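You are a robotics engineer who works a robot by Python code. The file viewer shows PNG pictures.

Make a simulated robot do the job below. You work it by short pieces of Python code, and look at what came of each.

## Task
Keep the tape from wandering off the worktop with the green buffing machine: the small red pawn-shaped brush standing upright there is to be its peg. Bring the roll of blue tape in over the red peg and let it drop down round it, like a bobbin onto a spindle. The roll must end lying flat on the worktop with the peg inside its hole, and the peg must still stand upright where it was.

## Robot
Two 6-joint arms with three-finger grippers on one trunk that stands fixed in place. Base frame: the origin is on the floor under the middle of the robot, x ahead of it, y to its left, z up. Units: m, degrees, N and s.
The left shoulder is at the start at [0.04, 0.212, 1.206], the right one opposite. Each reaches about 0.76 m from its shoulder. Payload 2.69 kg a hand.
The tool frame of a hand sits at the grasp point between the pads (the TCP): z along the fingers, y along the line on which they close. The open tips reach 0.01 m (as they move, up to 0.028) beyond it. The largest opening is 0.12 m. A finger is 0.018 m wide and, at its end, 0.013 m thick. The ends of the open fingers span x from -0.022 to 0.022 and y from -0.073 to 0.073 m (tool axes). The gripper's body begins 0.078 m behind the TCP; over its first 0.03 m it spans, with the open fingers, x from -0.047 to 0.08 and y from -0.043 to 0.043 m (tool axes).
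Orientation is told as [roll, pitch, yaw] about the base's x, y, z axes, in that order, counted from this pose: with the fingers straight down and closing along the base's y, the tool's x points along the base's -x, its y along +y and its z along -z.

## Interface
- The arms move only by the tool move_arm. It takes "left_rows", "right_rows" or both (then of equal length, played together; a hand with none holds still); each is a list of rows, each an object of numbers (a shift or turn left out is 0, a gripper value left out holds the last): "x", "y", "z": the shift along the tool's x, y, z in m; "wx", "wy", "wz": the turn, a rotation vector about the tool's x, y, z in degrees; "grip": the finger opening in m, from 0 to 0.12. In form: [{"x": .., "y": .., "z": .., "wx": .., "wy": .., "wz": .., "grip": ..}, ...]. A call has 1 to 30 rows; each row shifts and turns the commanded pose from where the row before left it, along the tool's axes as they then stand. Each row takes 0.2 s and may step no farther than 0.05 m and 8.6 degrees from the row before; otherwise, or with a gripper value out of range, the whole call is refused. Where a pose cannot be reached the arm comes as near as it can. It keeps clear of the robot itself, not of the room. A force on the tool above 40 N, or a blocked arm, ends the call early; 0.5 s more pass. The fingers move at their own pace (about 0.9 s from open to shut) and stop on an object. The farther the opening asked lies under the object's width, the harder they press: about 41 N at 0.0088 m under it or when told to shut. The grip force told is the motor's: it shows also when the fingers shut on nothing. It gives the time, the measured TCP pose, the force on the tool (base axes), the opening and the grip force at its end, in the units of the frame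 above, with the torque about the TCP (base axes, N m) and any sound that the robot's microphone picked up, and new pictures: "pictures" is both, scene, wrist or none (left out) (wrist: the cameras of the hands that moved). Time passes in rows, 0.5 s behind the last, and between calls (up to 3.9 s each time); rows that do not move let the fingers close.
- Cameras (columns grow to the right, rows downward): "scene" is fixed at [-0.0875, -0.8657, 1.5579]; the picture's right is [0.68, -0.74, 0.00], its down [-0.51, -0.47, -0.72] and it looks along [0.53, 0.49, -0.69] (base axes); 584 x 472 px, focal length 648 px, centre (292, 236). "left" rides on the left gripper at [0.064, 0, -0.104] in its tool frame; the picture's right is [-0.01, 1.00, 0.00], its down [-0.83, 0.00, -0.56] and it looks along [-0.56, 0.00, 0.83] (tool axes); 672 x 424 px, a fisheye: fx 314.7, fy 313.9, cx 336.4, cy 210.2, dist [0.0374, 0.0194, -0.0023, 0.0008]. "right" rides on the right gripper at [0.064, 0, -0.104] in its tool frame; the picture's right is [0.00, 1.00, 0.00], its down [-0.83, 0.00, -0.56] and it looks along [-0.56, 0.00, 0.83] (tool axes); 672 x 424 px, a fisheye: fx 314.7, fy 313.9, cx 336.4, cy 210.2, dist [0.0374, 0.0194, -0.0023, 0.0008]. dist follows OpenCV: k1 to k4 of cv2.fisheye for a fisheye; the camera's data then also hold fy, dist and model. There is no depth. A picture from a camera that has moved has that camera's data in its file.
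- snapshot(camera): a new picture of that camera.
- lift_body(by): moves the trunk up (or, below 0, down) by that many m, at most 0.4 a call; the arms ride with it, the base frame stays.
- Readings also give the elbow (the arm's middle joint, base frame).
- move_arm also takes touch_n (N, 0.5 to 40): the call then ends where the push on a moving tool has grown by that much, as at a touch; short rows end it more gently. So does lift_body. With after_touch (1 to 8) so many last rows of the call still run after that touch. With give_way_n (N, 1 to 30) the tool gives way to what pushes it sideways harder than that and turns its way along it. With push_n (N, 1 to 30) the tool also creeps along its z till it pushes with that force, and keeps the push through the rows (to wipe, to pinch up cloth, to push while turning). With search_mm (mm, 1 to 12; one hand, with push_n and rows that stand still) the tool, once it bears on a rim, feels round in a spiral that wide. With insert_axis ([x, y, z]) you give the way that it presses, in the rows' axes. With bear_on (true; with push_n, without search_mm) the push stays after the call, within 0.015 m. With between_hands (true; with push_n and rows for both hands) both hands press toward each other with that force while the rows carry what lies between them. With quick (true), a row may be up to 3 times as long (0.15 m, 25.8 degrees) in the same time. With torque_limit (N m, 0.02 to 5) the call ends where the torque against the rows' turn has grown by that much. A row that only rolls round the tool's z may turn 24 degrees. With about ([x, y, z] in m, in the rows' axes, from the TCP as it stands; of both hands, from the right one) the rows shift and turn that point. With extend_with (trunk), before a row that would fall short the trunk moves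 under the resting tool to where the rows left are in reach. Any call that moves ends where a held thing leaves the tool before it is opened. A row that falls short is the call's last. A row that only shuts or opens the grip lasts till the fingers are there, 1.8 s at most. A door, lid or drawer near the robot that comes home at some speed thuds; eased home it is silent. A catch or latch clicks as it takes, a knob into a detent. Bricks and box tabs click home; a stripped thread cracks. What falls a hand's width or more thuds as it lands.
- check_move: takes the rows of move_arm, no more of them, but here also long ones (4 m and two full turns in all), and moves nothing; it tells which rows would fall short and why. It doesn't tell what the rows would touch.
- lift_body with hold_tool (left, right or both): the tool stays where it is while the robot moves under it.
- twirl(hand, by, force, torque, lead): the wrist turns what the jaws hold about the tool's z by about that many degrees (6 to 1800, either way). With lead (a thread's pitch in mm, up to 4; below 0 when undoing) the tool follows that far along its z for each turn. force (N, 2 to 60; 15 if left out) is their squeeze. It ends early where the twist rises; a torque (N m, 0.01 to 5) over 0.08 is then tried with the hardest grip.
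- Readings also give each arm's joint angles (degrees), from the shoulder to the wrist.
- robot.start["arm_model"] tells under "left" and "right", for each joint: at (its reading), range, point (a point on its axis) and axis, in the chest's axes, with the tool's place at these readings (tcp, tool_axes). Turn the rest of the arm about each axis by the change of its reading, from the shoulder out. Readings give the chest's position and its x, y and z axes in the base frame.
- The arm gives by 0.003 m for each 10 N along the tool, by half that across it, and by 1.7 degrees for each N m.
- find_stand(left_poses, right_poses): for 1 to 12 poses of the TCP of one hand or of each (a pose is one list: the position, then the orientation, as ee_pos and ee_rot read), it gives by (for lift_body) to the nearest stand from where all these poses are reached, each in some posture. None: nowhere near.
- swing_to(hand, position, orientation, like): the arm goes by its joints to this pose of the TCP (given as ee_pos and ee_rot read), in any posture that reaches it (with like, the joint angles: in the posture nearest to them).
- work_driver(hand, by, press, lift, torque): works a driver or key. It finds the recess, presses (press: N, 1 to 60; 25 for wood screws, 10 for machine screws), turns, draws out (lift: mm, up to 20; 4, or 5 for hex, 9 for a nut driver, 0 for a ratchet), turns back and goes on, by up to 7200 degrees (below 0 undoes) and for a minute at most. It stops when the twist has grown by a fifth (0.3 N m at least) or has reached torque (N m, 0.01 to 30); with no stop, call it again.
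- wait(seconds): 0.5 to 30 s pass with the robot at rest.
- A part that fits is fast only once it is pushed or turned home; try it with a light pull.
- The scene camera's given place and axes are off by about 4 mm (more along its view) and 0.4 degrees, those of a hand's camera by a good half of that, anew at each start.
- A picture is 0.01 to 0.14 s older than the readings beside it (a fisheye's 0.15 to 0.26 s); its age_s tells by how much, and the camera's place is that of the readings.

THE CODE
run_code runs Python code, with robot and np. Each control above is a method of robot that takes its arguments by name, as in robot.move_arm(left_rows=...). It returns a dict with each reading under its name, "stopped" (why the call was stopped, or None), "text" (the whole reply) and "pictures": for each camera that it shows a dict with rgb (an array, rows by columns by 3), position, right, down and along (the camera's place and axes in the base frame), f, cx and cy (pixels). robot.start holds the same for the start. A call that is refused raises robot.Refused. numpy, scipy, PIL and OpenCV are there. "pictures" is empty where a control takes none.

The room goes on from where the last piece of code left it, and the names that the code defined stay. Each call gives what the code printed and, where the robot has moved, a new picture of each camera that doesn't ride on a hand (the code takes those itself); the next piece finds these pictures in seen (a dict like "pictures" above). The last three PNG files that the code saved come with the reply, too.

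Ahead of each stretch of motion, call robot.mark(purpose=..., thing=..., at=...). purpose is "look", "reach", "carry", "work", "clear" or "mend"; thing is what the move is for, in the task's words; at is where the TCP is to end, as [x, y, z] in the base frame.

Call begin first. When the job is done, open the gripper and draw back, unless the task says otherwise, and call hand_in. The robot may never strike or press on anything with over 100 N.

Request:
begin()

```text
The code runs in /workdir/runs/start0.
clock: 0.0
left_ee_pos: [0.552, 0.2119, 0.984]
left_ee_rot: [0.0, 0.0, 0.0]
left_force: [0.0, -0.2, -0.3]
left_ft_torque: [-0.03, 0.0, -0.02]
left_width: 0.1198
left_finger_force: 0.0
left_joint angles: [69.4, 0.0, 0.0, 45.7, 0.0, -115.2, -0.1]
left_elbow: [0.3248, 0.2121, 1.1273]
right_ee_pos: [0.2499, -0.3548, 1.1443]
right_ee_rot: [0.0, 0.0, 0.1]
right_force: [-0.1, 0.4, -0.2]
right_ft_torque: [-0.02, -0.02, -0.02]
right_width: 0.1199
right_finger_force: 0.0
right_joint angles: [13.1, 127.3, 0.0, 125.0, 128.4, -81.2, 27.5]
right_elbow: [0.0283, -0.4461, 1.3848]
trunk travel left (down, up): [-0.333, 0.164]
chest position: [-0.0003, -0.0004, 1.2049]
chest axes: [[1.0, 0.0002, -0.0002], [-0.0002, 1.0, 0.0001], [0.0002, -0.0001, 1.0]]
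at 0 s; pictures: scene
```

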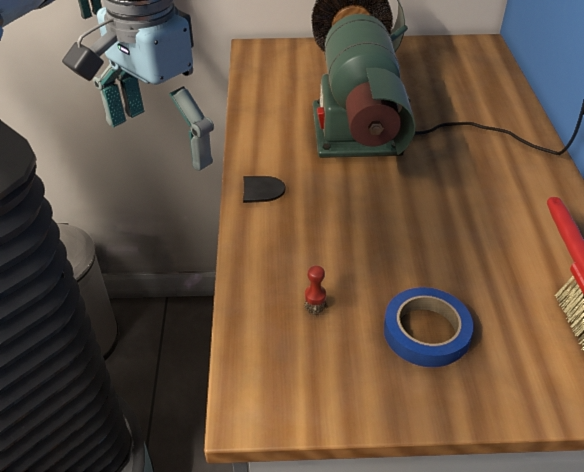

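```python
from PIL import Image
import pprint
s=robot.start
print(s.keys())
pprint.pprint(s['arm_model'])
P={}
for c in ['scene','left','right']:
    r=robot.snapshot(camera=c)
    p=r['pictures'][c]; P[c]=p
    print(c,{k:v for k,v in p.items() if k!='rgb'})
    im=Image.fromarray(p['rgb']); im.resize((im.width*2,im.height*2),Image.LANCZOS).save(c+'0.png')
```

```text
dict_keys(['stopped', 'text', 'clock', 'left_ee_pos', 'left_ee_rot', 'left_force', 'left_ft_torque', 'left_width', 'left_finger_force', 'left_joint angles', 'left_elbow', 'right_ee_pos', 'right_ee_rot', 'right_force', 'right_ft_torque', 'right_width', 'right_finger_force', 'right_joint angles', 'right_elbow', 'trunk travel left (down, up)', 'chest position', 'chest axes', 'pictures', 'arm_model'])
{'left': {'at': [69.4, -0.01, 0.0, 45.74, -0.04, -115.17, -0.07],
          'axis': [[0.0, -1.0, 0.0001],
                   [0.3517, 0.0001, 0.9361],
                   [0.0, 0.0, 0.0],
                   [-0.0002, -1.0, 0.0002],
                   [-0.9052, 0.0001, -0.425],
                   [0.0001, -1.0, -0.0005],
                   [0.0003, -0.0005, 1.0]],
          'point': [[0.0398, 0.1475, 0.0001],
                    [0.0398, 0.2122, 0.0001],
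                    [0.1221, 0.2122, -0.0308],
                    [0.3239, 0.2121, -0.0771],
                    [0.4049, 0.2121, -0.0697],
                    [0.5519, 0.2121, -0.0006],
                    [0.5519, 0.2121, -0.0556]],
          'range': [[-66.0, 170.0],
                    [-23.0, 147.0],
                    [0.0, 0.0],
                    [2.0, 144.0],
                    [-164.0, 164.0],
                    [-115.0, 115.0],
                    [-172.0, 172.0]],
          'slides': [False, False, False, False, False, False, False],
          'tcp': [0.5519, 0.2122, -0.221],
          'tool_axes': [[-1.0, 0.0011, 0.0003],
                        [0.0011, 1.0, 0.0005],
                        [-0.0003, 0.0005, -1.0]]},
 'right': {'at': [13.14, 127.34, 0.0, 124.99, 128.42, -81.23, 27.47],
           'axis': [[0.0, -1.0, 0.0001],
                    [-0.9738, 0.0, -0.2275],
                    [0.0, 0.0, 0.0],
                    [-0.1808, 0.6066, 0.7742],
                    [0.8769, 0.4559, -0.1523],
                    [0.4613, -0.8873, 0.0002],
                    [0.0003, -0.0001, -1.0]],
           'point': [[0.0398, -0.1472, 0.0001],
                     [0.0398, -0.2119, 0.0001],
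                     [0.0277, -0.2818, 0.0521],
                     [0.0263, -0.445, 0.1796],
                     [0.1057, -0.4282, 0.185],
                     [0.2482, -0.3541, 0.1602],
                     [0.2482, -0.3541, 0.1052]],
           'range': [[-66.0, 170.0],
                     [-23.0, 147.0],
                     [0.0, 0.0],
                     [2.0, 144.0],
                     [-164.0, 164.0],
                     [-115.0, 115.0],
                     [-172.0, 172.0]],
           'slides': [False, False, False, False, False, False, False],
           'tcp': [0.2482, -0.3542, -0.0602],
           'tool_axes': [[-1.0, 0.0, -0.0003],
                         [0.0, 1.0, -0.0001],
                         [0.0003, -0.0001, -1.0]]}}
scene {'position': array([-0.0875, -0.8657,  1.5579]), 'right': array([ 0.6766, -0.7363,  0.    ]), 'down': array([-0.5106, -0.4692, -0.7205]), 'along': array([ 0.5305,  0.4875, -0.6935]), 'f': 648.4, 'cx': 292.0, 'cy': 236.0, 'age_s': 0.089}
left {'position': array([0.489 , 0.2125, 1.0873]), 'right': array([5.6e-03, 1.0e+00, 3.0e-04]), 'down': array([ 0.8316, -0.0048,  0.5555]), 'along': array([ 0.5554, -0.0029, -0.8316]), 'f': 314.7, 'cx': 336.4, 'cy': 210.2, 'fy': 313.9, 'dist': array([ 0.0374,  0.0194, -0.0023,  0.0008]), 'model': 'fisheye', 'age_s': 0.219}
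right {'position': array([ 0.1855, -0.3547,  1.2486]), 'right': array([-4.4e-03,  1.0e+00,  5.0e-04]), 'down': array([0.8308, 0.0034, 0.5566]), 'along': array([ 0.5566,  0.003 , -0.8308]), 'f': 314.7, 'cx': 336.4, 'cy': 210.2, 'fy': 313.9, 'dist': array([ 0.0374,  0.0194, -0.0023,  0.0008]), 'model': 'fisheye', 'age_s': 0.178}
at 0 s; pictures: scene0.png, left0.png, right0.png
```

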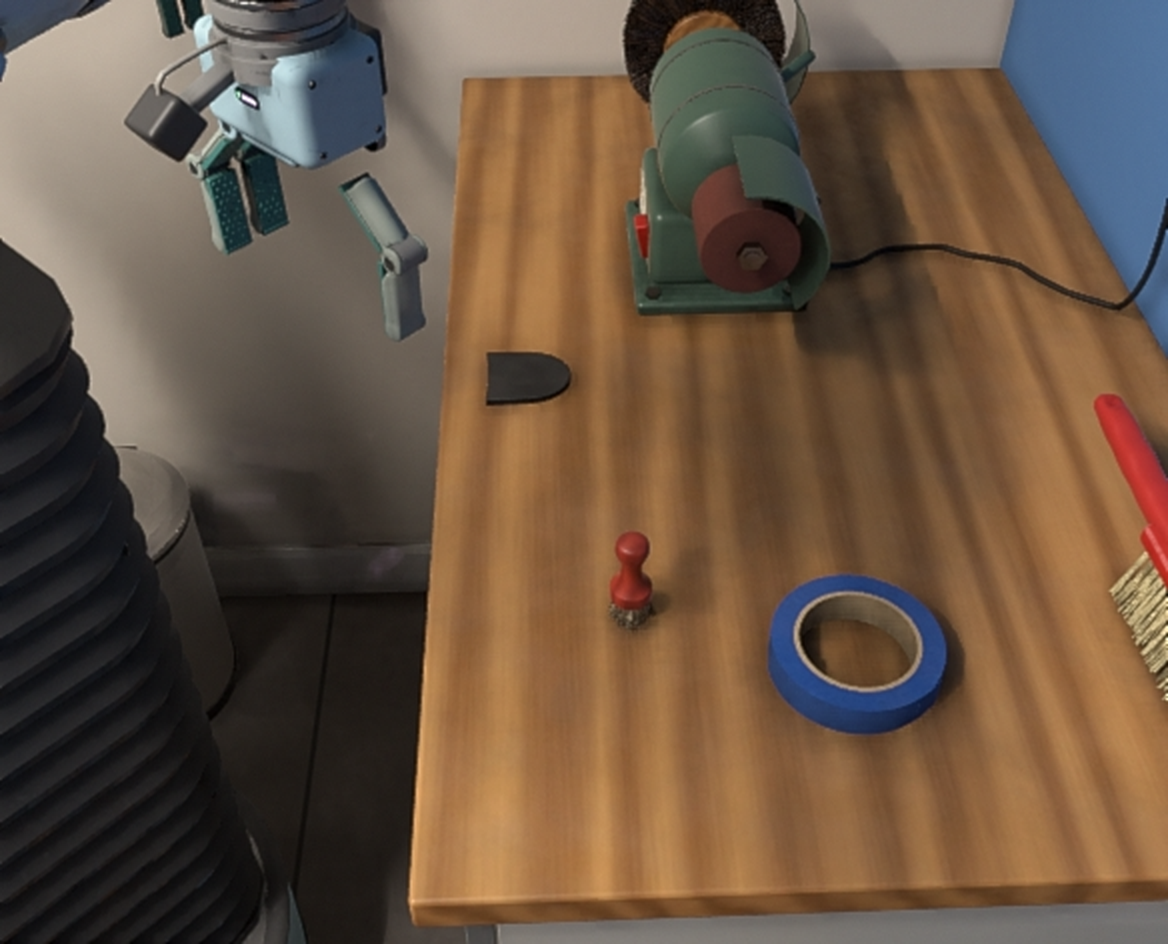

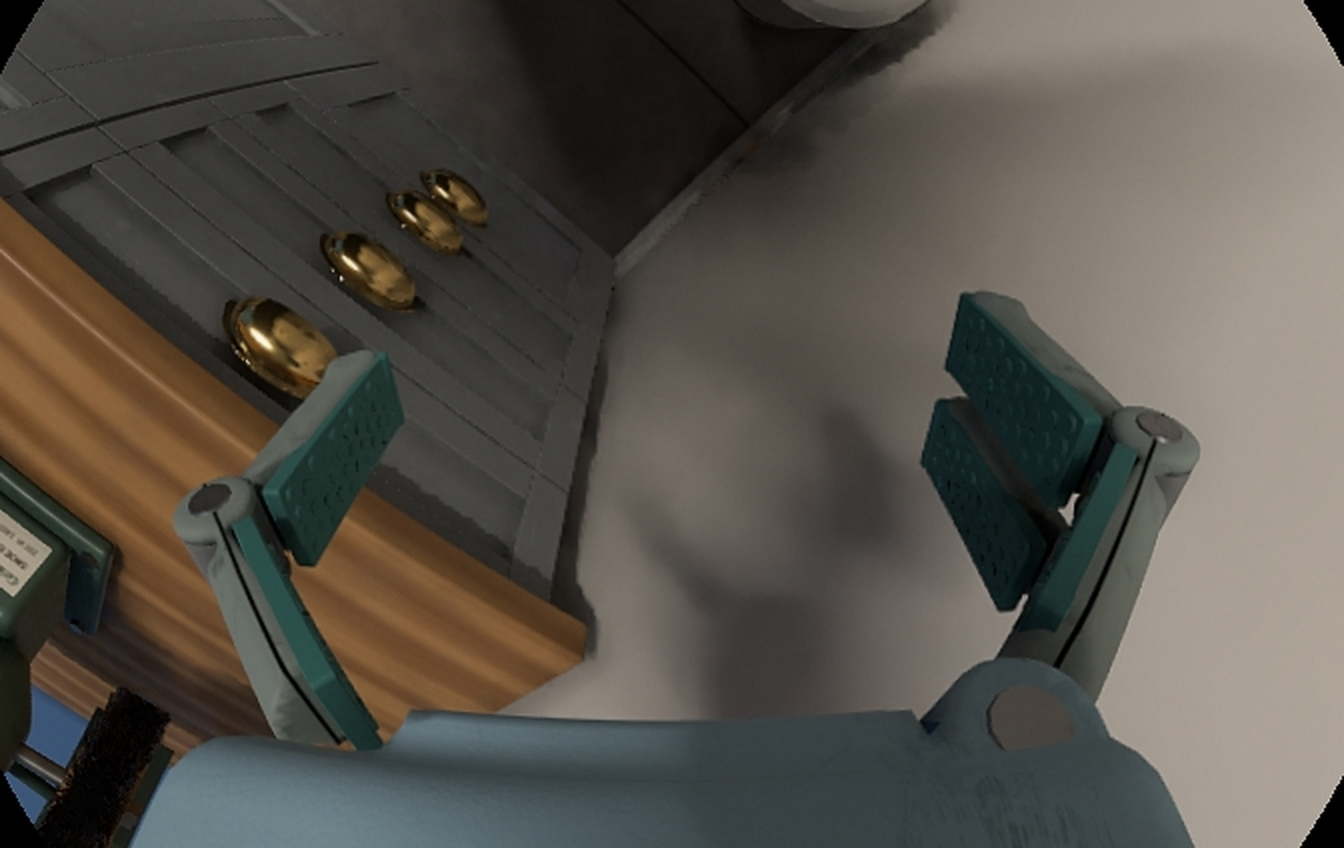

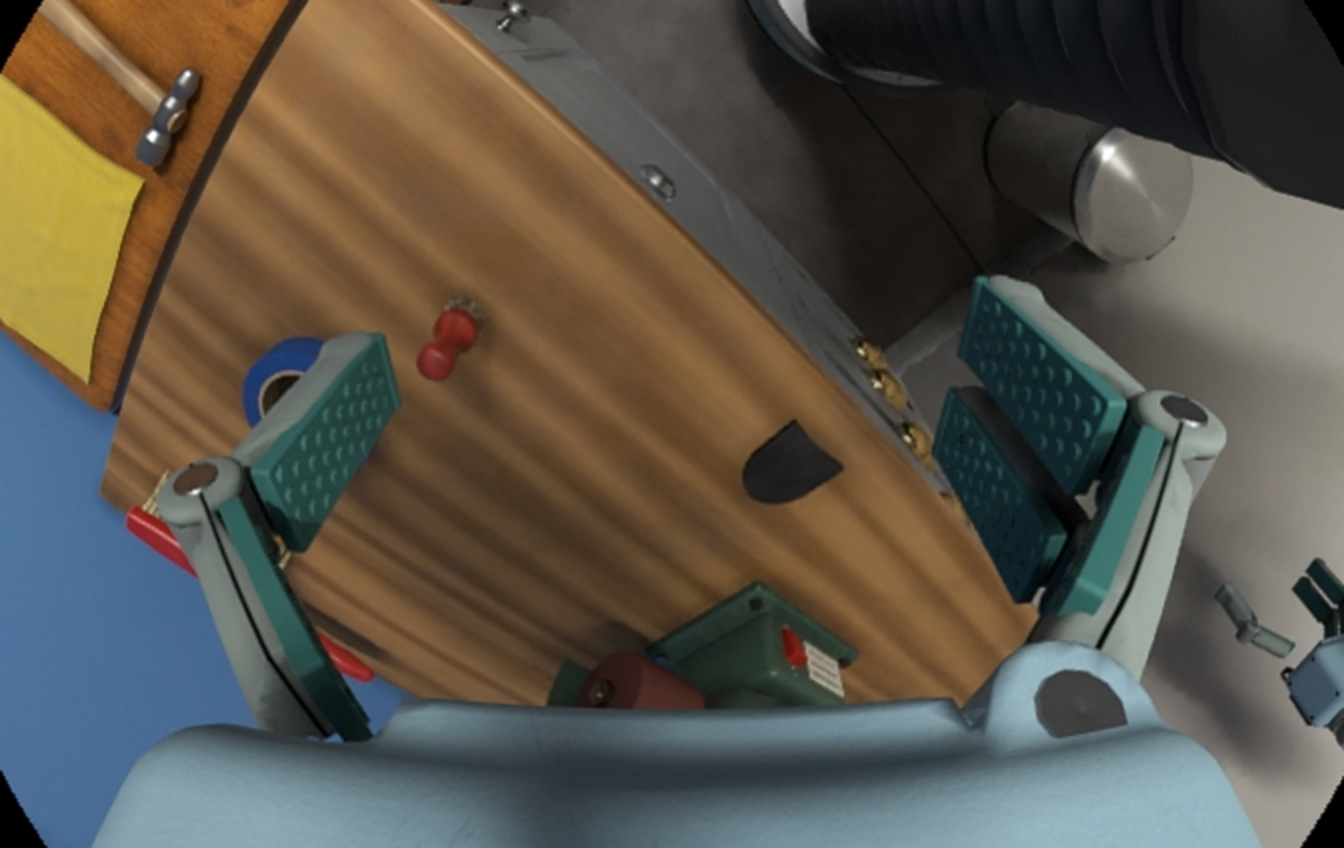

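```python
import cv2
from scipy.spatial.transform import Rotation as Rot
def ray(p,u,v):
    if p.get('model')=='fisheye':
        K=np.array([[p['f'],0,p['cx']],[0,p['fy'],p['cy']],[0,0,1.]])
        xd=(u-p['cx'])/p['f']; yd=(v-p['cy'])/p['fy']
        td=np.hypot(xd,yd); t=td; k=p['dist']
        for _ in range(30):
            t=td/(1+k[0]*t**2+k[1]*t**4+k[2]*t**6+k[3]*t**8)
        d=np.array([np.sin(t)*xd/td,np.sin(t)*yd/td,np.cos(t)])
    else:
        d=np.array([(u-p['cx'])/p['f'],(v-p['cy'])/p['f'],1.])
    w=d[0]*np.array(p['right'])+d[1]*np.array(p['down'])+d[2]*np.array(p['along'])
    return np.array(p['position']),w/np.linalg.norm(w)
def proj(p,X):
    X=np.atleast_2d(X)-np.array(p['position'])
    x=X@np.array(p['right']);y=X@np.array(p['down']);z=X@np.array(p['along'])
    if p.get('model')=='fisheye':
        r=np.hypot(x,y);t=np.arctan2(r,z);k=p['dist']
        td=t*(1+k[0]*t**2+k[1]*t**4+k[2]*t**6+k[3]*t**8)
        return np.c_[p['cx']+p['f']*td*x/r,p['cy']+p['fy']*td*y/r]
    return np.c_[p['cx']+p['f']*x/z,p['cy']+p['f']*y/z]
def tri(rs):
    A=np.zeros((3,3));b=np.zeros(3)
    for o,d in rs:
        M=np.eye(3)-np.outer(d,d);A+=M;b+=M@o
    X=np.linalg.solve(A,b)
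    return X,[np.linalg.norm(np.cross(X-o,d)) for o,d in rs]
def onz(p,u,v,z):
    o,d=ray(p,u,v);return o+d*(z-o[2])/d[2]
def crop(p,box,k,name):
    im=Image.fromarray(p['rgb']).crop(box); im=im.resize((im.width*k,im.height*k),Image.BICUBIC); im.save(name); return im
crop(P['scene'],(290,250,490,380),6,'a.png')
crop(P['right'],(110,130,270,230),7,'b.png')
S=P['scene'];R=P['right']
h=lambda u,v:((u+.5)/2-.5,(v+.5)/2-.5)
for n,a,b in [('head',(632,548),(436,361)),('c1',(487,353),(843,467)),('c2',(487,404),(796,420)),('far corner',(463,79),(1037,622))]:
    print(n,tri([ray(S,*h(*a)),ray(R,*h(*b))]))
print(tri([ray(S,*h(463,79)),ray(P['left'],*h(585,658))]))
```

```text
head (array([ 0.35856627, -0.49626227,  0.93016285]), [np.float64(0.002076677803316994), np.float64(0.0020766778033170104)])
c1 (array([ 0.49191174, -0.2176826 ,  0.86281267]), [np.float64(0.003357658286612975), np.float64(0.003357658286613126)])
c2 (array([ 0.44939362, -0.26080694,  0.85834372]), [np.float64(0.003055731575779746), np.float64(0.0030557315757797623)])
far corner (array([0.69011827, 0.02571159, 0.92220933]), [np.float64(0.033634649023086084), np.float64(0.03363464902308602)])
(array([0.82037459, 0.15587715, 0.861486  ]), [np.float64(0.0026575452154318975), np.float64(0.002657545215431864)])
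at 0 s; pictures: a.png, b.png
```

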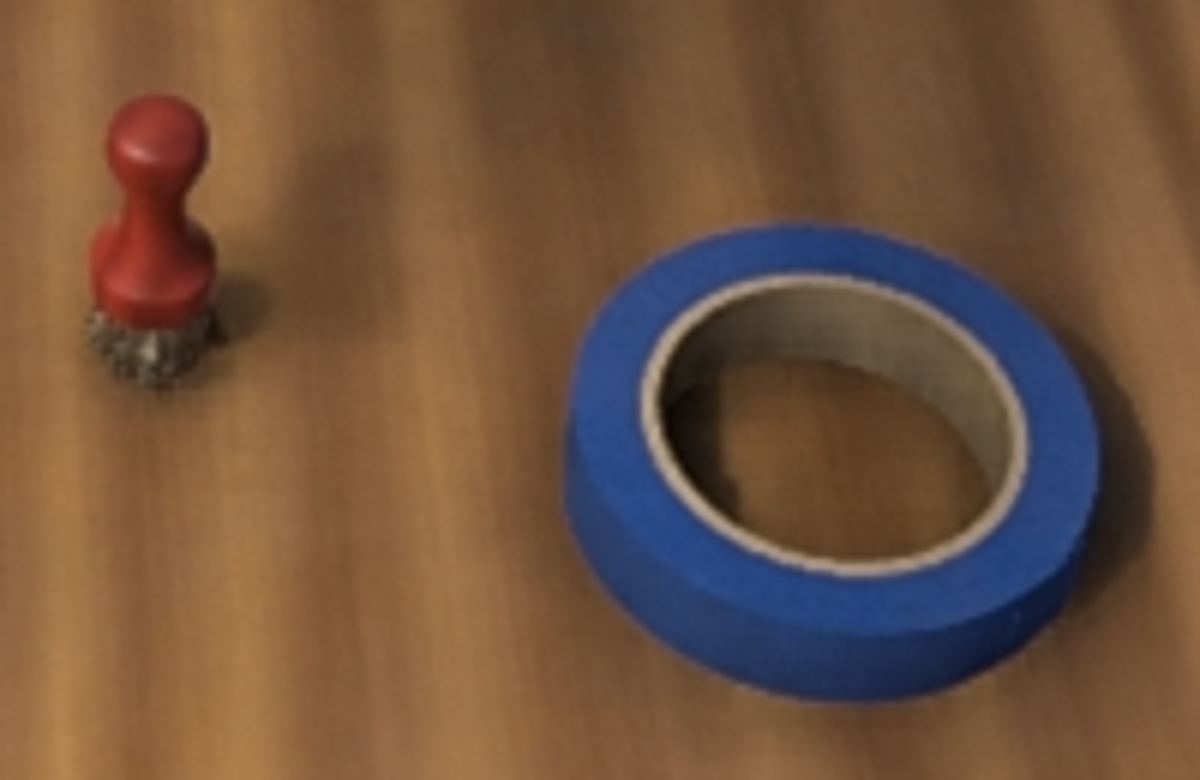

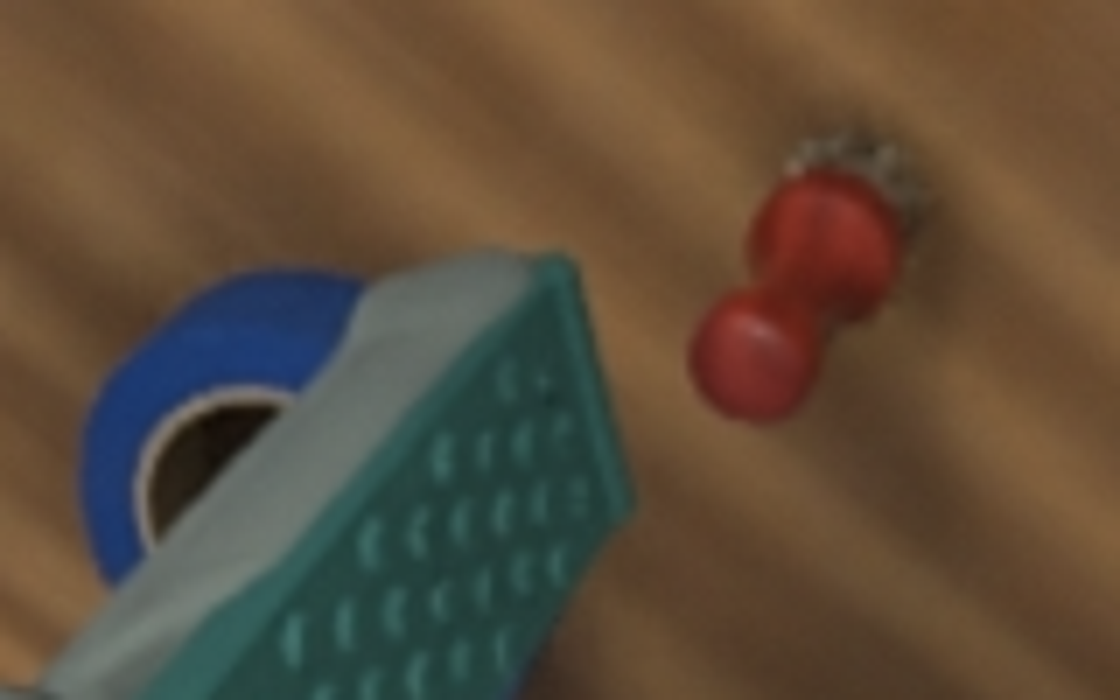

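```python
from scipy.optimize import least_squares
def fitc(X):
    X=np.array(X)[:,:2]
    r=least_squares(lambda q:np.linalg.norm(X-q[:2],axis=1)-q[2],[*X.mean(0),.05]);return r.x.round(4),np.abs(r.fun).max().round(4)
A=lambda u,v:(290+(u+.5)/6-.5,250+(v+.5)/6-.5)
B=lambda u,v:(110+(u+.5)/7-.5,130+(v+.5)/7-.5)
core=[(642,400),(690,308),(800,271),(900,293),(990,360),(1029,450),(985,540),(870,577),(760,552),(675,485)]
outer=[(572,385),(620,290),(700,238),(800,221),(930,250),(1040,335),(1099,460),(1050,575),(880,635),(720,600),(615,510)]
bot=[(565,490),(620,600),(730,678),(860,703),(980,673),(1060,605)]
ibot=[(730,364),(800,358),(880,378),(940,415),(980,480)]
for z in [.855,.86,.865,.875,.88,.885,.89]:
    print(z,'core',fitc([onz(S,*A(*q),z) for q in core]),'outer',fitc([onz(S,*A(*q),z) for q in outer]),'bot',fitc([onz(S,*A(*q),z) for q in bot]))
    print('   R core',fitc([onz(R,*B(*q),z) for q in [(145,550),(135,490),(160,425),(210,393),(250,386),(295,395)]]))
for z in [.855,.86,.865]:
    print(onz(S,*A(153,340),z),onz(R,*B(855,200),z))
print(tri([ray(S,*A(157,143)),ray(R,*B(754,358))]))
print(tri([ray(S,*A(153,262)),ray(R,*B(826,250))]))
for q in [(412,905),(1168,875),(463,79),(1003,68),(1168,360),(1110,590),(1105,400)]:
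    print(q,onz(S,*h(*q),.86))
```

```text
0.855 core (array([ 0.4554, -0.6226,  0.0439]), np.float64(0.0012)) outer (array([ 0.4552, -0.6224,  0.0598]), np.float64(0.0017)) bot (array([ 0.4363, -0.6314,  0.0575]), np.float64(0.0006))
   R core (array([ 0.448 , -0.6601,  0.0462]), np.float64(0.0004))
0.86 core (array([ 0.4516, -0.6243,  0.0436]), np.float64(0.0011)) outer (array([ 0.4514, -0.6241,  0.0594]), np.float64(0.0017)) bot (array([ 0.4326, -0.6331,  0.0571]), np.float64(0.0006))
   R core (array([ 0.4447, -0.6562,  0.0457]), np.float64(0.0004))
0.865 core (array([ 0.4477, -0.626 ,  0.0433]), np.float64(0.0011)) outer (array([ 0.4475, -0.6258,  0.0589]), np.float64(0.0017)) bot (array([ 0.4289, -0.6347,  0.0567]), np.float64(0.0006))
   R core (array([ 0.4414, -0.6523,  0.0451]), np.float64(0.0004))
0.875 core (array([ 0.44  , -0.6295,  0.0427]), np.float64(0.0011)) outer (array([ 0.4398, -0.6293,  0.0581]), np.float64(0.0017)) bot (array([ 0.4214, -0.6381,  0.0559]), np.float64(0.0006))
   R core (array([ 0.4347, -0.6446,  0.0439]), np.float64(0.0004))
0.88 core (array([ 0.4361, -0.6312,  0.0424]), np.float64(0.0011)) outer (array([ 0.4359, -0.631 ,  0.0577]), np.float64(0.0017)) bot (array([ 0.4177, -0.6397,  0.0555]), np.float64(0.0006))
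   R core (array([ 0.4313, -0.6407,  0.0433]), np.float64(0.0004))
0.885 core (array([ 0.4322, -0.6329,  0.0421]), np.float64(0.0011)) outer (array([ 0.4321, -0.6328,  0.0572]), np.float64(0.0016)) bot (array([ 0.414 , -0.6414,  0.0551]), np.float64(0.0006))
   R core (array([ 0.428 , -0.6368,  0.0427]), np.float64(0.0004))
0.89 core (array([ 0.4284, -0.6347,  0.0418]), np.float64(0.0011)) outer (array([ 0.4282, -0.6345,  0.0568]), np.float64(0.0016)) bot (array([ 0.4103, -0.6431,  0.0547]), np.float64(0.0006))
   R core (array([ 0.4247, -0.6329,  0.0421]), np.float64(0.0004))
[ 0.36733704 -0.49177378  0.855     ] [ 0.36145303 -0.50088803  0.855     ]
[ 0.36410161 -0.49443366  0.86      ] [ 0.35921785 -0.49903096  0.86      ]
[ 0.36086618 -0.49709354  0.865     ] [ 0.35698267 -0.4971739   0.865     ]
(array([ 0.35845517, -0.49646569,  0.93120648]), [np.float64(0.0019227805214719897), np.float64(0.001922780521472087)])
(array([ 0.35837328, -0.49593248,  0.89070533]), [np.float64(0.0026389688263286338), np.float64(0.002638968826328404)])
(412, 905) [ 0.11444709 -0.54510567  0.86      ]
(1168, 875) [ 0.4272597  -0.85765735  0.86      ]
(463, 79) [0.82669256 0.16138482 0.86      ]
(1003, 68) [ 1.26452412 -0.27577471  0.86      ]
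(1168, 360) [ 0.88496004 -0.64791913  0.86      ]
(1110, 590) [ 0.61006002 -0.73084688  0.86      ]
(1105, 400) [ 0.79992968 -0.63257399  0.86      ]
at 0 s; pictures: none, as the robot has not moved
```

```python
R0=np.diag([-1.,1,-1])
def Rm(rpy): return Rot.from_euler('xyz',rpy,degrees=True).as_matrix()@R0
def row_between(p0,Ra,p1,Rb,grip=None):
    d=Ra.T@(np.array(p1)-np.array(p0)); w=Rot.from_matrix(Ra.T@Rb).as_rotvec(degrees=True)
    r=dict(x=float(d[0]),y=float(d[1]),z=float(d[2]),wx=float(w[0]),wy=float(w[1]),wz=float(w[2]))
    if grip is not None: r['grip']=float(grip)
    return r
tape=np.array([.430,-.635]);peg=np.array([.3585,-.496])
p0=np.array(s['right_ee_pos']);Ra=Rm(s['right_ee_rot'])
for yaw in [0,20,43,60]:
    y=Rm([0,0,yaw])[:2,1]
    g=np.r_[tape+.0475*y,.893]; pl=np.r_[peg+.056*y,.893]
    print(yaw,g,pl)
    Rb=Rm([0,0,yaw])
    up=np.array([0,0,.11])
    pts=[g+[0,0,.07],g,g+up,pl+up,pl]
    rows=[row_between(p0,Ra,pts[0],Rb)]+[row_between(a,Rb,b,Rb) for a,b in zip(pts,pts[1:])]
    print(robot.check_move(right_rows=rows)['text'])
    print(robot.find_stand(right_poses=[[*map(float,q),0,0,yaw] for q in pts])['text'])
# finger geometry
for n,a,b in [('knuckle',(393,262),(196,479)),('tip',(389,338),(384,335))]:
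    X,e=tri([ray(S,*h(*a)),ray(R,*h(*b))]);print(n,Ra.T@(X-p0),e)
```

```text
0 [ 0.43   -0.5875  0.893 ] [ 0.3585 -0.44    0.893 ]
right hand would fall short: row 1, 2, 3 (row 1: joint 1, 4 at its end (1 is at the shoulder); short by 0.024 m and 0.0 degrees; another posture of the arm reaches the last pose; with extend_with the robot looks for a place from which the rows are in reach)
by: None
20 [ 0.41375404 -0.5903646   0.893     ] [ 0.33934687 -0.44337721  0.893     ]
right hand would fall short: row 1, 2, 3 (row 1: joint 1 at its end (1 is at the shoulder); short by 0.013 m and 1.0 degrees; another posture of the arm reaches the last pose; with extend_with the robot looks for a place from which the rows are in reach)
by: None
43 [ 0.39760508 -0.6002607   0.893     ] [ 0.32030809 -0.45504419  0.893     ]
right hand would fall short: row 1, 2, 3 (row 1: joint 1 at its end (1 is at the shoulder); short by 0.007 m and 1.0 degrees; another posture of the arm reaches the last pose; with extend_with the robot looks for a place from which the rows are in reach)
by: None
60 [ 0.38886379 -0.61125     0.893     ] [ 0.31000258 -0.468       0.893     ]
right hand would fall short: row 1, 2, 3 (row 1: joint 1 at its end (1 is at the shoulder); short by 0.009 m and 1.0 degrees; another posture of the arm reaches the last pose; with extend_with the robot looks for a place from which the rows are in reach)
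by: None
knuckle [ 0.00773502 -0.07708723 -0.04039707] [np.float64(0.0019209517456971125), np.float64(0.0019209517456971494)]
tip [ 0.00640491 -0.06407342  0.01406734] [np.float64(0.0013350749176757098), np.float64(0.0013350749176758636)]
at 0 s; pictures: scene
```

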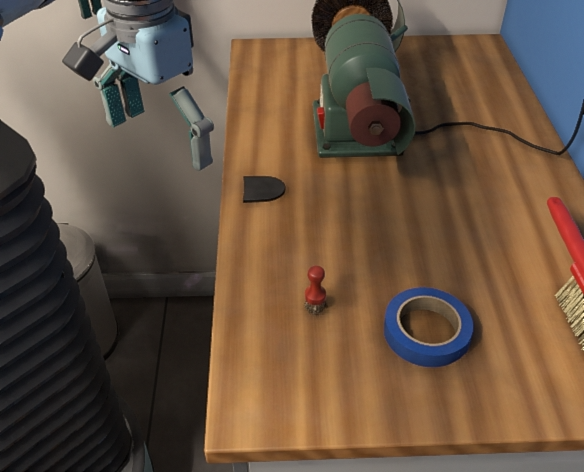

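```python
M=s['arm_model']['right']
chest=np.array(s['chest position'])
def fk(q,ch=None,full=False):
    ch=chest if ch is None else ch
    Rr=np.eye(3);t=np.zeros(3);pts=[]
    for i in range(7):
        a=np.array(M['axis'][i]);p=np.array(M['point'][i])
        pts.append(Rr@p+t+ch)
        if np.linalg.norm(a)<.5: continue
        Ri=Rot.from_rotvec(a/np.linalg.norm(a)*np.radians(q[i]-M['at'][i])).as_matrix()
        t=t+Rr@(p-Ri@p);Rr=Rr@Ri
    X=Rr@np.array(M['tcp'])+t+ch; T=Rr@np.array(M['tool_axes']).T
    return (X,T,pts) if full else (X,T)
idx=[0,1,3,4,5,6]
lo=np.array(M['range'])[idx,0];hi=np.array(M['range'])[idx,1]
def ik(p,T,q0,ch=None):
    def f(v):
        q=np.zeros(7);q[idx]=v;X,Tt=fk(q,ch)
        return np.r_[(X-p),.3*Rot.from_matrix(Tt@T.T).as_rotvec()]
    r=least_squares(f,np.clip(np.array(q0)[idx],lo+.01,hi-.01),bounds=(lo,hi),x_scale=50)
    q=np.zeros(7);q[idx]=r.x;return q,np.linalg.norm(r.fun)
q0=np.array(s['right_joint angles'])
print(fk(q0))
for e in [2,10,15,20,25,30,40,50]:
    q=q0.copy();q[3]=e;_,_,pts=fk(q,full=True);print(e,np.linalg.norm(pts[5]-pts[1]).round(4))
rng=np.random.default_rng(0)
def sols(p,T,ch=None,n=25):
    out=[]
    for _ in range(n):
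        q=np.zeros(7);q[idx]=rng.uniform(lo,hi)
        q,e=ik(p,T,q,ch)
        if e<.012 and not any(np.abs(q-o[0]).max()<5 for o in out): out.append((q.round(1),round(e,4)))
    return out
g=np.array([.3976,-.6003,.893])
for dz in [0,-.06]:
  for up in [0,.1]:
    print(dz,up)
    for o in sols(g+[0,0,up],Rm([0,0,43]),chest+[0,0,dz]):print('  ',o)
```

```text
(array([ 0.24798012, -0.35451764,  1.14443141]), array([[-1.00000002e+00,  1.76769446e-04,  1.19706651e-04],
       [ 1.76857371e-04,  9.99999872e-01,  4.83990856e-04],
       [-1.19621065e-04,  4.84011991e-04, -9.99999926e-01]]))
2 0.5331
10 0.535
15 0.5349
20 0.5338
25 0.5317
30 0.5286
40 0.5194
50 0.5063
0 0
   (array([  67.8,   46.6,    0. ,   12.1, -164. ,   86.5,   91.6]), np.float64(0.0006))
   (array([ 67.8,  46.7,   0. ,  12. ,  16. , -86.5, -88.4]), np.float64(0.0006))
0 0.1
   (array([  70.7,   49.2,    0. ,   30.8,   15.2, -107.3,  -85.9]), np.float64(0.0))
   (array([ 90. ,  47.3,   0. ,   2. ,  -0. , -92.5, -90.3]), np.float64(0.0041))
   (array([-66. , 130.4,   0. ,  33.7, 161.1, -73.1, -84.4]), np.float64(0.0019))
   (array([-66. , 130.4,   0. ,  33.7, -18.9,  73.1,  95.6]), np.float64(0.0019))
-0.06 0
   (array([  65.2,   48.9,    0. ,   29.6,   18.9, -102.1,  -85.1]), np.float64(0.0))
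   (array([-66. , 129. ,   0. ,  42.4, -20.5,  63.6,  97.6]), np.float64(0.0102))
   (array([-66. , 129. ,   0. ,  42.4, 159.5, -63.6, -82.4]), np.float64(0.0102))
   (array([  65.1,   48.9,    0. ,   29.6, -161.1,  102. ,   94.9]), np.float64(0.0))
-0.06 0.1
   (array([  85.1,   47.9,    0. ,   23.8,    3.9, -110.4,  -89.4]), np.float64(0.0))
   (array([-63.6, 132.1,   0. ,  23.7, 160.6, -85.1, -86. ]), np.float64(0.0))
   (array([-63.5, 132.1,   0. ,  23.8, -19.4,  85. ,  94.1]), np.float64(0.0))
at 0 s; pictures: none, as the robot has not moved
```

```python
np.set_printoptions(suppress=True,precision=4,linewidth=160)
for yaw in [43]:
  y=Rm([0,0,yaw])[:2,1]
  g=np.r_[tape+.0475*y,.893]; pl=np.r_[peg+.056*y,.893];up=np.array([0,0,.11])
  for name,qs,dzs in [('A',[68,47,0,25,16,-95,-88],[0,-.03,.03]),('B',[-60,130,0,30,160,-85,-86],[-.15,-.17,-.19,-.22])]:
    for dz in dzs:
        print(name,dz);q=np.array(qs,float)
        for pt in [g+[0,0,.07],g,g+up,(g+pl)/2+up,pl+up,pl,pl+up*1.3]:
            q,e=ik(pt,Rm([0,0,yaw]),q,chest+[0,0,dz]);print('   ',pt,q.round(0),round(e,4),'elbow',fk(q,chest+[0,0,dz],True)[2][3].round(3))
```

```text
A 0
    [ 0.3976 -0.6003  0.963 ] [  66.   49.    0.   30.   18. -104.  -85.] 0.0 elbow [ 0.226 -0.434  1.153]
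    [ 0.3976 -0.6003  0.893 ] [ 68.  47.   0.  12.  16. -86. -88.] 0.0006 elbow [ 0.236 -0.426  1.155]
    [ 0.3976 -0.6003  1.003 ] [  72.   49.    0.   31.   14. -108.  -86.] 0.0 elbow [ 0.231 -0.434  1.174]
    [ 0.359  -0.5277  1.003 ] [  30.   66.    0.   84.   63. -115.  -49.] 0.0196 elbow [ 0.124 -0.48   1.116]
    [ 0.3203 -0.455   1.003 ] [  21.   71.    0.  105.   77. -115.  -27.] 0.0025 elbow [ 0.1   -0.49   1.126]
    [ 0.3203 -0.455   0.893 ] [   7.   63.    0.  101.   64. -102.  -33.] 0.0 elbow [ 0.083 -0.473  1.075]
    [ 0.3203 -0.455   1.036 ] [  23.   76.    0.  106.   83. -115.  -26.] 0.0112 elbow [ 0.094 -0.497  1.15 ]
A -0.03
    [ 0.3976 -0.6003  0.963 ] [  71.   49.    0.   31.   15. -107.  -86.] 0.0 elbow [ 0.23  -0.434  1.138]
    [ 0.3976 -0.6003  0.893 ] [ 63.  48.   0.  25.  20. -97. -86.] 0.0 elbow [ 0.227 -0.431  1.112]
    [ 0.3976 -0.6003  1.003 ] [  79.   49.    0.   28.    9. -110.  -88.] 0.0 elbow [ 0.235 -0.432  1.166]
    [ 0.359  -0.5277  1.003 ] [  80.   46.    0.   26.    8. -115.  -86.] 0.0655 elbow [ 0.246 -0.422  1.168]
    [ 0.3203 -0.455   1.003 ] [  96.   41.    0.    2.   -4. -111.  -84.] 0.1294 elbow [ 0.258 -0.403  1.227]
    [ 0.3203 -0.455   0.893 ] [ 77.  40.   0.   2.   9. -96. -84.] 0.1266 elbow [ 0.264 -0.402  1.151]
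    [ 0.3203 -0.455   1.036 ] [ 102.   40.    0.    2.   -8. -115.  -84.] 0.1256 elbow [ 0.253 -0.401  1.249]
A 0.03
    [ 0.3976 -0.6003  0.963 ] [ 64.  48.   0.  27.  20. -99. -85.] 0.0 elbow [ 0.226 -0.432  1.174]
    [ 0.3976 -0.6003  0.893 ] [ 63.  46.   0.  12.  19. -83. -88.] 0.0054 elbow [ 0.234 -0.423  1.169]
    [ 0.3976 -0.6003  1.003 ] [  68.   49.    0.   31.   17. -105.  -85.] 0.0 elbow [ 0.227 -0.434  1.187]
    [ 0.359  -0.5277  1.003 ] [  31.   61.    0.   80.   57. -115.  -52.] 0.0079 elbow [ 0.136 -0.469  1.128]
    [ 0.3203 -0.455   1.003 ] [  17.   69.    0.  105.   74. -111.  -28.] 0.0 elbow [ 0.095 -0.487  1.144]
    [ 0.3203 -0.455   0.893 ] [   5.   59.    0.   99.   60. -100.  -35.] 0.0 elbow [ 0.081 -0.463  1.086]
    [ 0.3203 -0.455   1.036 ] [  21.   71.    0.  105.   78. -115.  -27.] 0.0033 elbow [ 0.099 -0.49   1.158]
B -0.15
    [ 0.3976 -0.6003  0.963 ] [-62. 134.   0.  12. 160. -97. -88.] 0.0067 elbow [ 0.234 -0.423  1.125]
    [ 0.3976 -0.6003  0.893 ] [-63. 132.   0.  26. 160. -83. -85.] 0.0 elbow [ 0.227 -0.431  1.117]
    [ 0.3976 -0.6003  1.003 ] [ -57.  135.    0.   12.  157. -100.  -88.] 0.0156 elbow [ 0.23  -0.418  1.145]
    [ 0.359  -0.5277  1.003 ] [-22. 131.   0.  65. 136. -85. -62.] 0.0 elbow [ 0.138 -0.433  1.224]
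    [ 0.3203 -0.455   1.003 ] [ -4. 128.   0.  93. 128. -84. -40.] 0.0 elbow [ 0.08  -0.444  1.232]
    [ 0.3203 -0.455   0.893 ] [-10. 114.   0. 103. 111. -75. -30.] 0.0 elbow [ 0.087 -0.481  1.166]
    [ 0.3203 -0.455   1.036 ] [ -4. 132.   0.  88. 132. -87. -44.] 0.0 elbow [ 0.081 -0.429  1.25 ]
B -0.17
    [ 0.3976 -0.6003  0.963 ] [-60. 135.   0.  12. 159. -98. -88.] 0.0108 elbow [ 0.232 -0.42   1.115]
    [ 0.3976 -0.6003  0.893 ] [-64. 133.   0.  20. 161. -88. -87.] 0.0 elbow [ 0.23  -0.428  1.096]
    [ 0.3976 -0.6003  1.003 ] [ -54.  136.    0.   12.  155. -102.  -87.] 0.0209 elbow [ 0.227 -0.416  1.135]
    [ 0.359  -0.5277  1.003 ] [-22. 133.   0.  61. 138. -88. -63.] 0.0 elbow [ 0.141 -0.426  1.21 ]
    [ 0.3203 -0.455   1.003 ] [ -4. 131.   0.  90. 131. -86. -43.] 0.0 elbow [ 0.081 -0.435  1.223]
    [ 0.3203 -0.455   0.893 ] [ -8. 116.   0. 102. 114. -77. -32.] 0.0 elbow [ 0.085 -0.476  1.157]
    [ 0.3203 -0.455   1.036 ] [ -4. 135.   0.  85. 135. -89. -47.] 0.0 elbow [ 0.083 -0.42   1.239]
B -0.19
    [ 0.3976 -0.6003  0.963 ] [ -57.  135.    0.   12.  157. -100.  -88.] 0.0156 elbow [ 0.23  -0.418  1.105]
    [ 0.3976 -0.6003  0.893 ] [-66. 133.   0.  13. 163. -93. -88.] 0.0016 elbow [ 0.235 -0.425  1.072]
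    [ 0.3976 -0.6003  1.003 ] [ -52.  137.    0.   12.  154. -103.  -87.] 0.0267 elbow [ 0.225 -0.413  1.125]
    [ 0.359  -0.5277  1.003 ] [-23. 135.   0.  57. 139. -92. -66.] 0.0 elbow [ 0.146 -0.419  1.196]
    [ 0.3203 -0.455   1.003 ] [ -4. 133.   0.  87. 133. -88. -45.] 0.0 elbow [ 0.082 -0.426  1.213]
    [ 0.3203 -0.455   0.893 ] [ -7. 118.   0. 101. 117. -78. -33.] 0.0 elbow [ 0.083 -0.471  1.149]
    [ 0.3203 -0.455   1.036 ] [ -5. 137.   0.  81. 138. -92. -49.] 0.0 elbow [ 0.086 -0.41   1.228]
B -0.22
    [ 0.3976 -0.6003  0.963 ] [ -53.  136.    0.   12.  155. -102.  -87.] 0.0237 elbow [ 0.226 -0.414  1.09 ]
    [ 0.3976 -0.6003  0.893 ] [-62. 134.   0.  12. 160. -97. -88.] 0.0067 elbow [ 0.234 -0.423  1.055]
    [ 0.3976 -0.6003  1.003 ] [ -48.  138.    0.   12.  152. -105.  -87.] 0.0365 elbow [ 0.221 -0.409  1.109]
    [ 0.359  -0.5277  1.003 ] [-25. 138.   0.  49. 142. -97. -69.] 0.0 elbow [ 0.157 -0.408  1.171]
    [ 0.3203 -0.455   1.003 ] [ -5. 137.   0.  81. 137. -92. -49.] 0.0 elbow [ 0.085 -0.412  1.197]
    [ 0.3203 -0.455   0.893 ] [ -5. 122.   0.  98. 121. -81. -36.] 0.0 elbow [ 0.081 -0.46   1.138]
    [ 0.3203 -0.455   1.036 ] [ -6. 141.   0.  74. 141. -96. -53.] 0.0 elbow [ 0.092 -0.397  1.209]
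at 0 s; pictures: none, as the robot has not moved
```

```python
yaw=43;y=Rm([0,0,yaw])[:2,1]
g=np.r_[tape+.0475*y,.893]; pl=np.r_[peg+.056*y,.893]
u=(pl-g)/np.linalg.norm(pl-g)
for dz in [-.11,-.12,-.13,-.14]:
    print(dz);q=np.array([-60,130,0,30,160,-85,-86.])
    for pt in [g+[0,0,.045],g,g+[0,0,.03]+.005*u,g+[0,0,.07]+.02*u,g+[0,0,.105]+.05*u]:
        q,e=ik(pt,Rm([0,0,yaw]),q,chest+[0,0,dz]);print('   ',pt,q.round(0),round(e,4))
print('bin lid',tri([ray(S,*h(110,505)),ray(R,*h(1133,193))]))
print(robot.check_move(right_rows=[row_between(p0,Ra,g,Rm([0,0,43]))])['text'])
print(robot.find_stand(right_poses=[[*map(float,g),0,0,43]])['text'])
for d in [.005,.01,.02]:
    print(d,robot.find_stand(right_poses=[[*map(float,g+np.r_[y*d,0]),0,0,43]])['text'])
```

```text
-0.11
    [ 0.3976 -0.6003  0.938 ] [-63. 132.   0.  25. 160. -84. -86.] 0.0
    [ 0.3976 -0.6003  0.893 ] [-66. 131.   0.  31. 161. -75. -85.] 0.0006
    [ 0.3953 -0.5958  0.923 ] [-60. 131.   0.  34. 157. -78. -83.] 0.0
    [ 0.3882 -0.5826  0.963 ] [-48. 131.   0.  43. 149. -80. -78.] 0.0
    [ 0.3741 -0.5561  0.998 ] [-33. 130.   0.  57. 139. -81. -68.] 0.0
-0.12
    [ 0.3976 -0.6003  0.938 ] [-64. 132.   0.  22. 161. -86. -86.] 0.0
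    [ 0.3976 -0.6003  0.893 ] [-66. 131.   0.  30. 161. -77. -85.] 0.0
    [ 0.3953 -0.5958  0.923 ] [-59. 131.   0.  33. 157. -80. -83.] 0.0
    [ 0.3882 -0.5826  0.963 ] [-47. 131.   0.  41. 149. -81. -78.] 0.0
    [ 0.3741 -0.5561  0.998 ] [-33. 131.   0.  55. 140. -82. -69.] 0.0
-0.13
    [ 0.3976 -0.6003  0.938 ] [-65. 133.   0.  18. 162. -90. -87.] 0.0
    [ 0.3976 -0.6003  0.893 ] [-65. 131.   0.  29. 161. -79. -85.] 0.0
    [ 0.3953 -0.5958  0.923 ] [-58. 131.   0.  31. 157. -82. -83.] 0.0
    [ 0.3882 -0.5826  0.963 ] [-47. 132.   0.  39. 149. -83. -79.] 0.0
    [ 0.3741 -0.5561  0.998 ] [-33. 131.   0.  54. 141. -84. -70.] 0.0
-0.14
    [ 0.3976 -0.6003  0.938 ] [-66. 133.   0.  14. 163. -92. -88.] 0.0009
    [ 0.3976 -0.6003  0.893 ] [-64. 131.   0.  28. 160. -81. -85.] 0.0
    [ 0.3953 -0.5958  0.923 ] [-58. 132.   0.  30. 157. -84. -84.] 0.0
    [ 0.3882 -0.5826  0.963 ] [-47. 132.   0.  37. 150. -85. -79.] 0.0
    [ 0.3741 -0.5561  0.998 ] [-33. 132.   0.  52. 141. -86. -70.] 0.0
bin lid (array([0.3208, 0.2887, 0.4681]), [np.float64(0.011848815309007254), np.float64(0.011848815309007261)])
right hand would fall short: row 1 (row 1: joint 1 at its end (1 is at the shoulder); short by 0.036 m and 4.0 degrees; another posture of the arm reaches the last pose; with extend_with the robot looks for a place from which the rows are in reach)
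by: None
0.005 by: None
0.01 by: None
0.02 by: -0.1
at 0 s; pictures: scene
```

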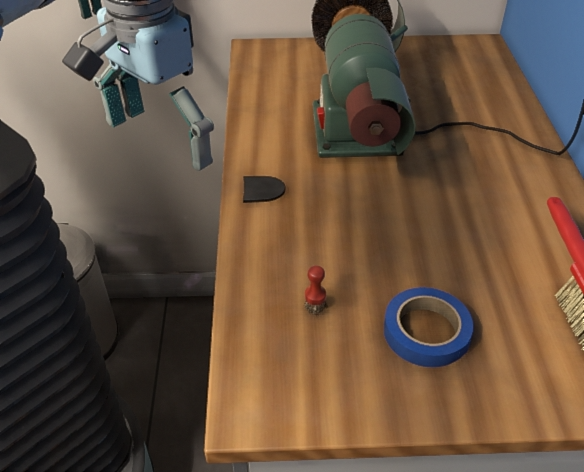

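```python
def pose(p,rpy): return [*map(float,p),*map(float,rpy)]
for lean in [2,3,4,5]:
    rpy=[-lean,0,43]; T=Rm(rpy)
    print(lean,T[:,2],robot.find_stand(right_poses=[pose(g,rpy)])['text'],robot.find_stand(right_poses=[pose(g,rpy),pose(g-.045*T[:,2],rpy)])['text'])
    for dz in [-.1,-.12]:
        print('   ',[ik(pt,T,[-60,130,0,30,160,-85,-86.],chest+[0,0,dz])[0].round(0) for pt in [g,g-.045*T[:,2]]])
```

```text
2 [ 0.0238 -0.0255 -0.9994] by: None by: None
    [array([-62., 130.,   0.,  39., 157., -69., -82.]), array([-56., 130.,   0.,  38., 154., -75., -81.])]
    [array([-59., 130.,   0.,  39., 156., -72., -82.]), array([-55., 131.,   0.,  36., 153., -78., -82.])]
3 [ 0.0357 -0.0383 -0.9986] by: None by: None
    [array([-60., 129.,   0.,  43., 155., -66., -81.]), array([-53., 129.,   0.,  42., 151., -72., -79.])]
    [array([-57., 129.,   0.,  42., 153., -69., -80.]), array([-51., 130.,   0.,  40., 150., -76., -79.])]
4 [ 0.0476 -0.051  -0.9976] by: None by: None
    [array([-58., 128.,   0.,  46., 152., -64., -79.]), array([-50., 129.,   0.,  46., 148., -70., -77.])]
    [array([-55., 129.,   0.,  45., 151., -67., -78.]), array([-49., 129.,   0.,  44., 148., -73., -78.])]
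5 [ 0.0594 -0.0637 -0.9962] by: None by: None
    [array([-56., 128.,   0.,  48., 150., -62., -77.]), array([-48., 128.,   0.,  49., 145., -68., -75.])]
    [array([-53., 128.,   0.,  48., 148., -65., -77.]), array([-46., 129.,   0.,  47., 145., -71., -76.])]
at 0 s; pictures: scene
```

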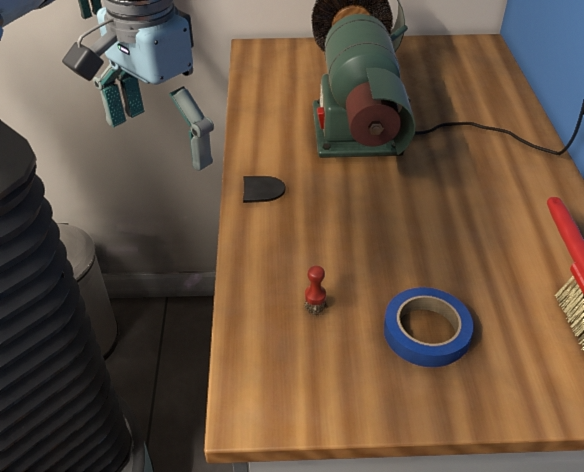

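```python
for lean in [0,2,3,5]:
  for dz in [.10,.12]:
    T=Rm([-lean,0,43]);V=Rm([0,0,43]);o=np.array([0,0,dz])
    seq=[(p0,Ra),(g-.05*T[:,2]+o,T),(g+o-[0,0,.003],T),(g+[0,0,.105]+.04*u+o,V),(pl+[0,0,.105]+o,V),(pl+o,V),(pl+o+[0,0,.14],V)]
    rows=[row_between(*a,*b) for a,b in zip(seq,seq[1:])]
    print(lean,dz,robot.check_move(right_rows=rows)['text'])
for lean in [6,8,10]:
    print(lean,robot.find_stand(right_poses=[pose(g,[-lean,0,43])])['text'])
```

```text
0 0.1 every row is in reach
0 0.12 every row is in reach
2 0.1 every row is in reach
2 0.12 every row is in reach
3 0.1 every row is in reach
3 0.12 every row is in reach
5 0.1 every row is in reach
5 0.12 every row is in reach
6 by: -0.1
8 by: -0.1
10 by: -0.1
at 0 s; pictures: scene
```

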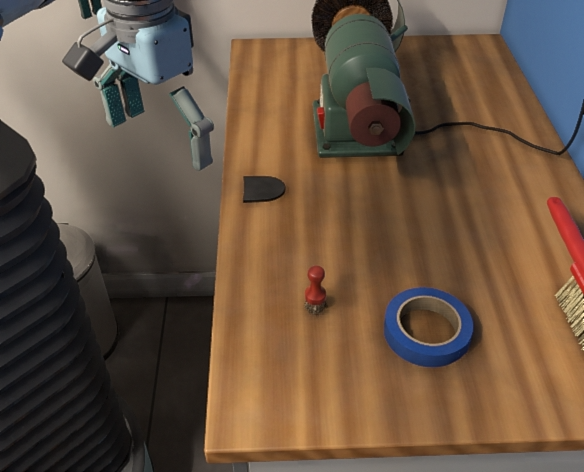

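```python
from scipy.spatial.transform import Slerp
from math import comb
def bez(C,t):
    n=len(C)-1;return sum(comb(n,i)*t**i*(1-t)**(n-i)*np.array(c,float) for i,c in enumerate(C))
def path(C,Ta,Tb,n,g0=None,g1=None):
    ts=np.linspace(0,1,400);pts=np.array([bez(C,t) for t in ts]);L=np.r_[0,np.cumsum(np.linalg.norm(np.diff(pts,axis=0),axis=1))]
    sl=Slerp([0,1],Rot.from_matrix([Ta,Tb]));seq=[];rows=[]
    for i in range(n+1):
        f=i/n;f=.35*f+.65*(3*f*f-2*f**3)
        seq.append((bez(C,np.interp(f*L[-1],L,ts)),sl(min(f,1)).as_matrix()))
        if i: rows.append(row_between(*seq[-2],*seq[-1],grip=None if g1 is None else g0+(g1-g0)*min(1,i/(n*.7))))
    return rows,seq
def cur(r): return np.array(r['right_ee_pos']),Rm(r['right_ee_rot'])
def big(p,name,k=2):
    im=Image.fromarray(p['rgb']); im.resize((im.width*k,im.height*k),Image.LANCZOS).save(name)
TG=Rm([-2,0,43]);pre=g-.062*TG[:,2]
robot.mark(purpose='reach',thing='roll of blue tape',at=[float(v) for v in pre])
r=robot.lift_body(by=-.11);print(r['text'])
p,T=cur(r)
rows,seq=path([p,[pre[0]-.012,pre[1]+.02,p[2]],[pre[0]-.003,pre[1]+.004,p[2]],pre],T,TG,13,.12,.052)
for a,_ in seq:print(a,np.linalg.norm(a[:2]-peg).round(3))
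ck=robot.check_move(right_rows=rows)['text'];print(ck)
if r['stopped'] is None and 'every row' in ck and p[2]>1.02:
    r=robot.move_arm(right_rows=rows);print(r['text'])
    R1=robot.snapshot(camera='right')['pictures']['right'];big(R1,'r1.png')
```

```text
clock: 1.9
left_ee_pos: [0.5534, 0.2131, 0.8768]
left_ee_rot: [0.0, 0.0, 0.0]
left_force: [0.7, 0.4, -0.1]
left_ft_torque: [0.0, 0.02, 0.0]
left_width: 0.1198
left_finger_force: 0.2
left_joint angles: [69.6, 0.0, 0.0, 45.7, 0.0, -115.3, -0.1]
left_elbow: [0.3236, 0.2112, 1.0205]
right_ee_pos: [0.2495, -0.3541, 1.0379]
right_ee_rot: [0.1, -0.1, 0.1]
right_force: [-0.7, 0.0, -0.1]
right_ft_torque: [-0.01, 0.02, 0.02]
right_width: 0.1199
right_finger_force: 0.1
right_joint angles: [13.2, 127.5, 0.0, 124.8, 128.6, -81.2, 27.3]
right_elbow: [0.0273, -0.4469, 1.2766]
trunk travel left (down, up): [-0.223, 0.274]
chest position: [0.0003, 0.0, 1.0964]
chest axes: [[1.0, 0.0, 0.0001], [0.0, 1.0, 0.0], [-0.0001, 0.0, 1.0]]
[ 0.2495 -0.3541  1.0379] 0.179
[ 0.256  -0.365   1.0379] 0.166
[ 0.2659 -0.3814  1.0379] 0.147
[ 0.2785 -0.4024  1.0379] 0.123
[ 0.2932 -0.427   1.0378] 0.095
[ 0.3094 -0.4542  1.0375] 0.064
[ 0.3266 -0.4828  1.0367] 0.035
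[ 0.344  -0.512   1.0352] 0.022
[ 0.3611 -0.5405  1.0319] 0.045
[ 0.3768 -0.5669  1.0246] 0.073
[ 0.3889 -0.587   1.0087] 0.096
[ 0.394  -0.5955  0.9865] 0.106
[ 0.3956 -0.5979  0.9676] 0.108
[ 0.3961 -0.5987  0.955 ] 0.109
every row is in reach
clock: 4.9
left_ee_pos: [0.5529, 0.2126, 0.8767]
left_ee_rot: [0.1, 0.1, 0.0]
left_force: [-0.1, -0.2, -1.1]
left_ft_torque: [0.05, 0.05, -0.03]
left_width: 0.1198
left_finger_force: 0.1
left_joint angles: [69.5, 0.0, 0.0, 45.6, 0.0, -115.1, -0.1]
left_elbow: [0.3236, 0.2112, 1.0205]
right_ee_pos: [0.3948, -0.5991, 0.9518]
right_ee_rot: [-1.8, 0.0, 42.9]
right_force: [-0.1, 0.1, 0.5]
right_ft_torque: [0.01, 0.03, 0.04]
right_width: 0.0525
right_finger_force: 0.1
right_joint angles: [-53.3, 130.5, 0.0, 36.4, 152.2, -78.8, -81.1]
right_elbow: [0.2087, -0.435, 1.1912]
right joints allow a turn about the tool's z of: [250.0, -90.0]
trunk travel left (down, up): [-0.223, 0.274]
chest position: [0.0007, -0.0004, 1.0965]
chest axes: [[1.0, 0.0, -0.0004], [0.0, 1.0, 0.0004], [0.0004, -0.0004, 1.0]]
at 5 s; pictures: scene, r1.png
```

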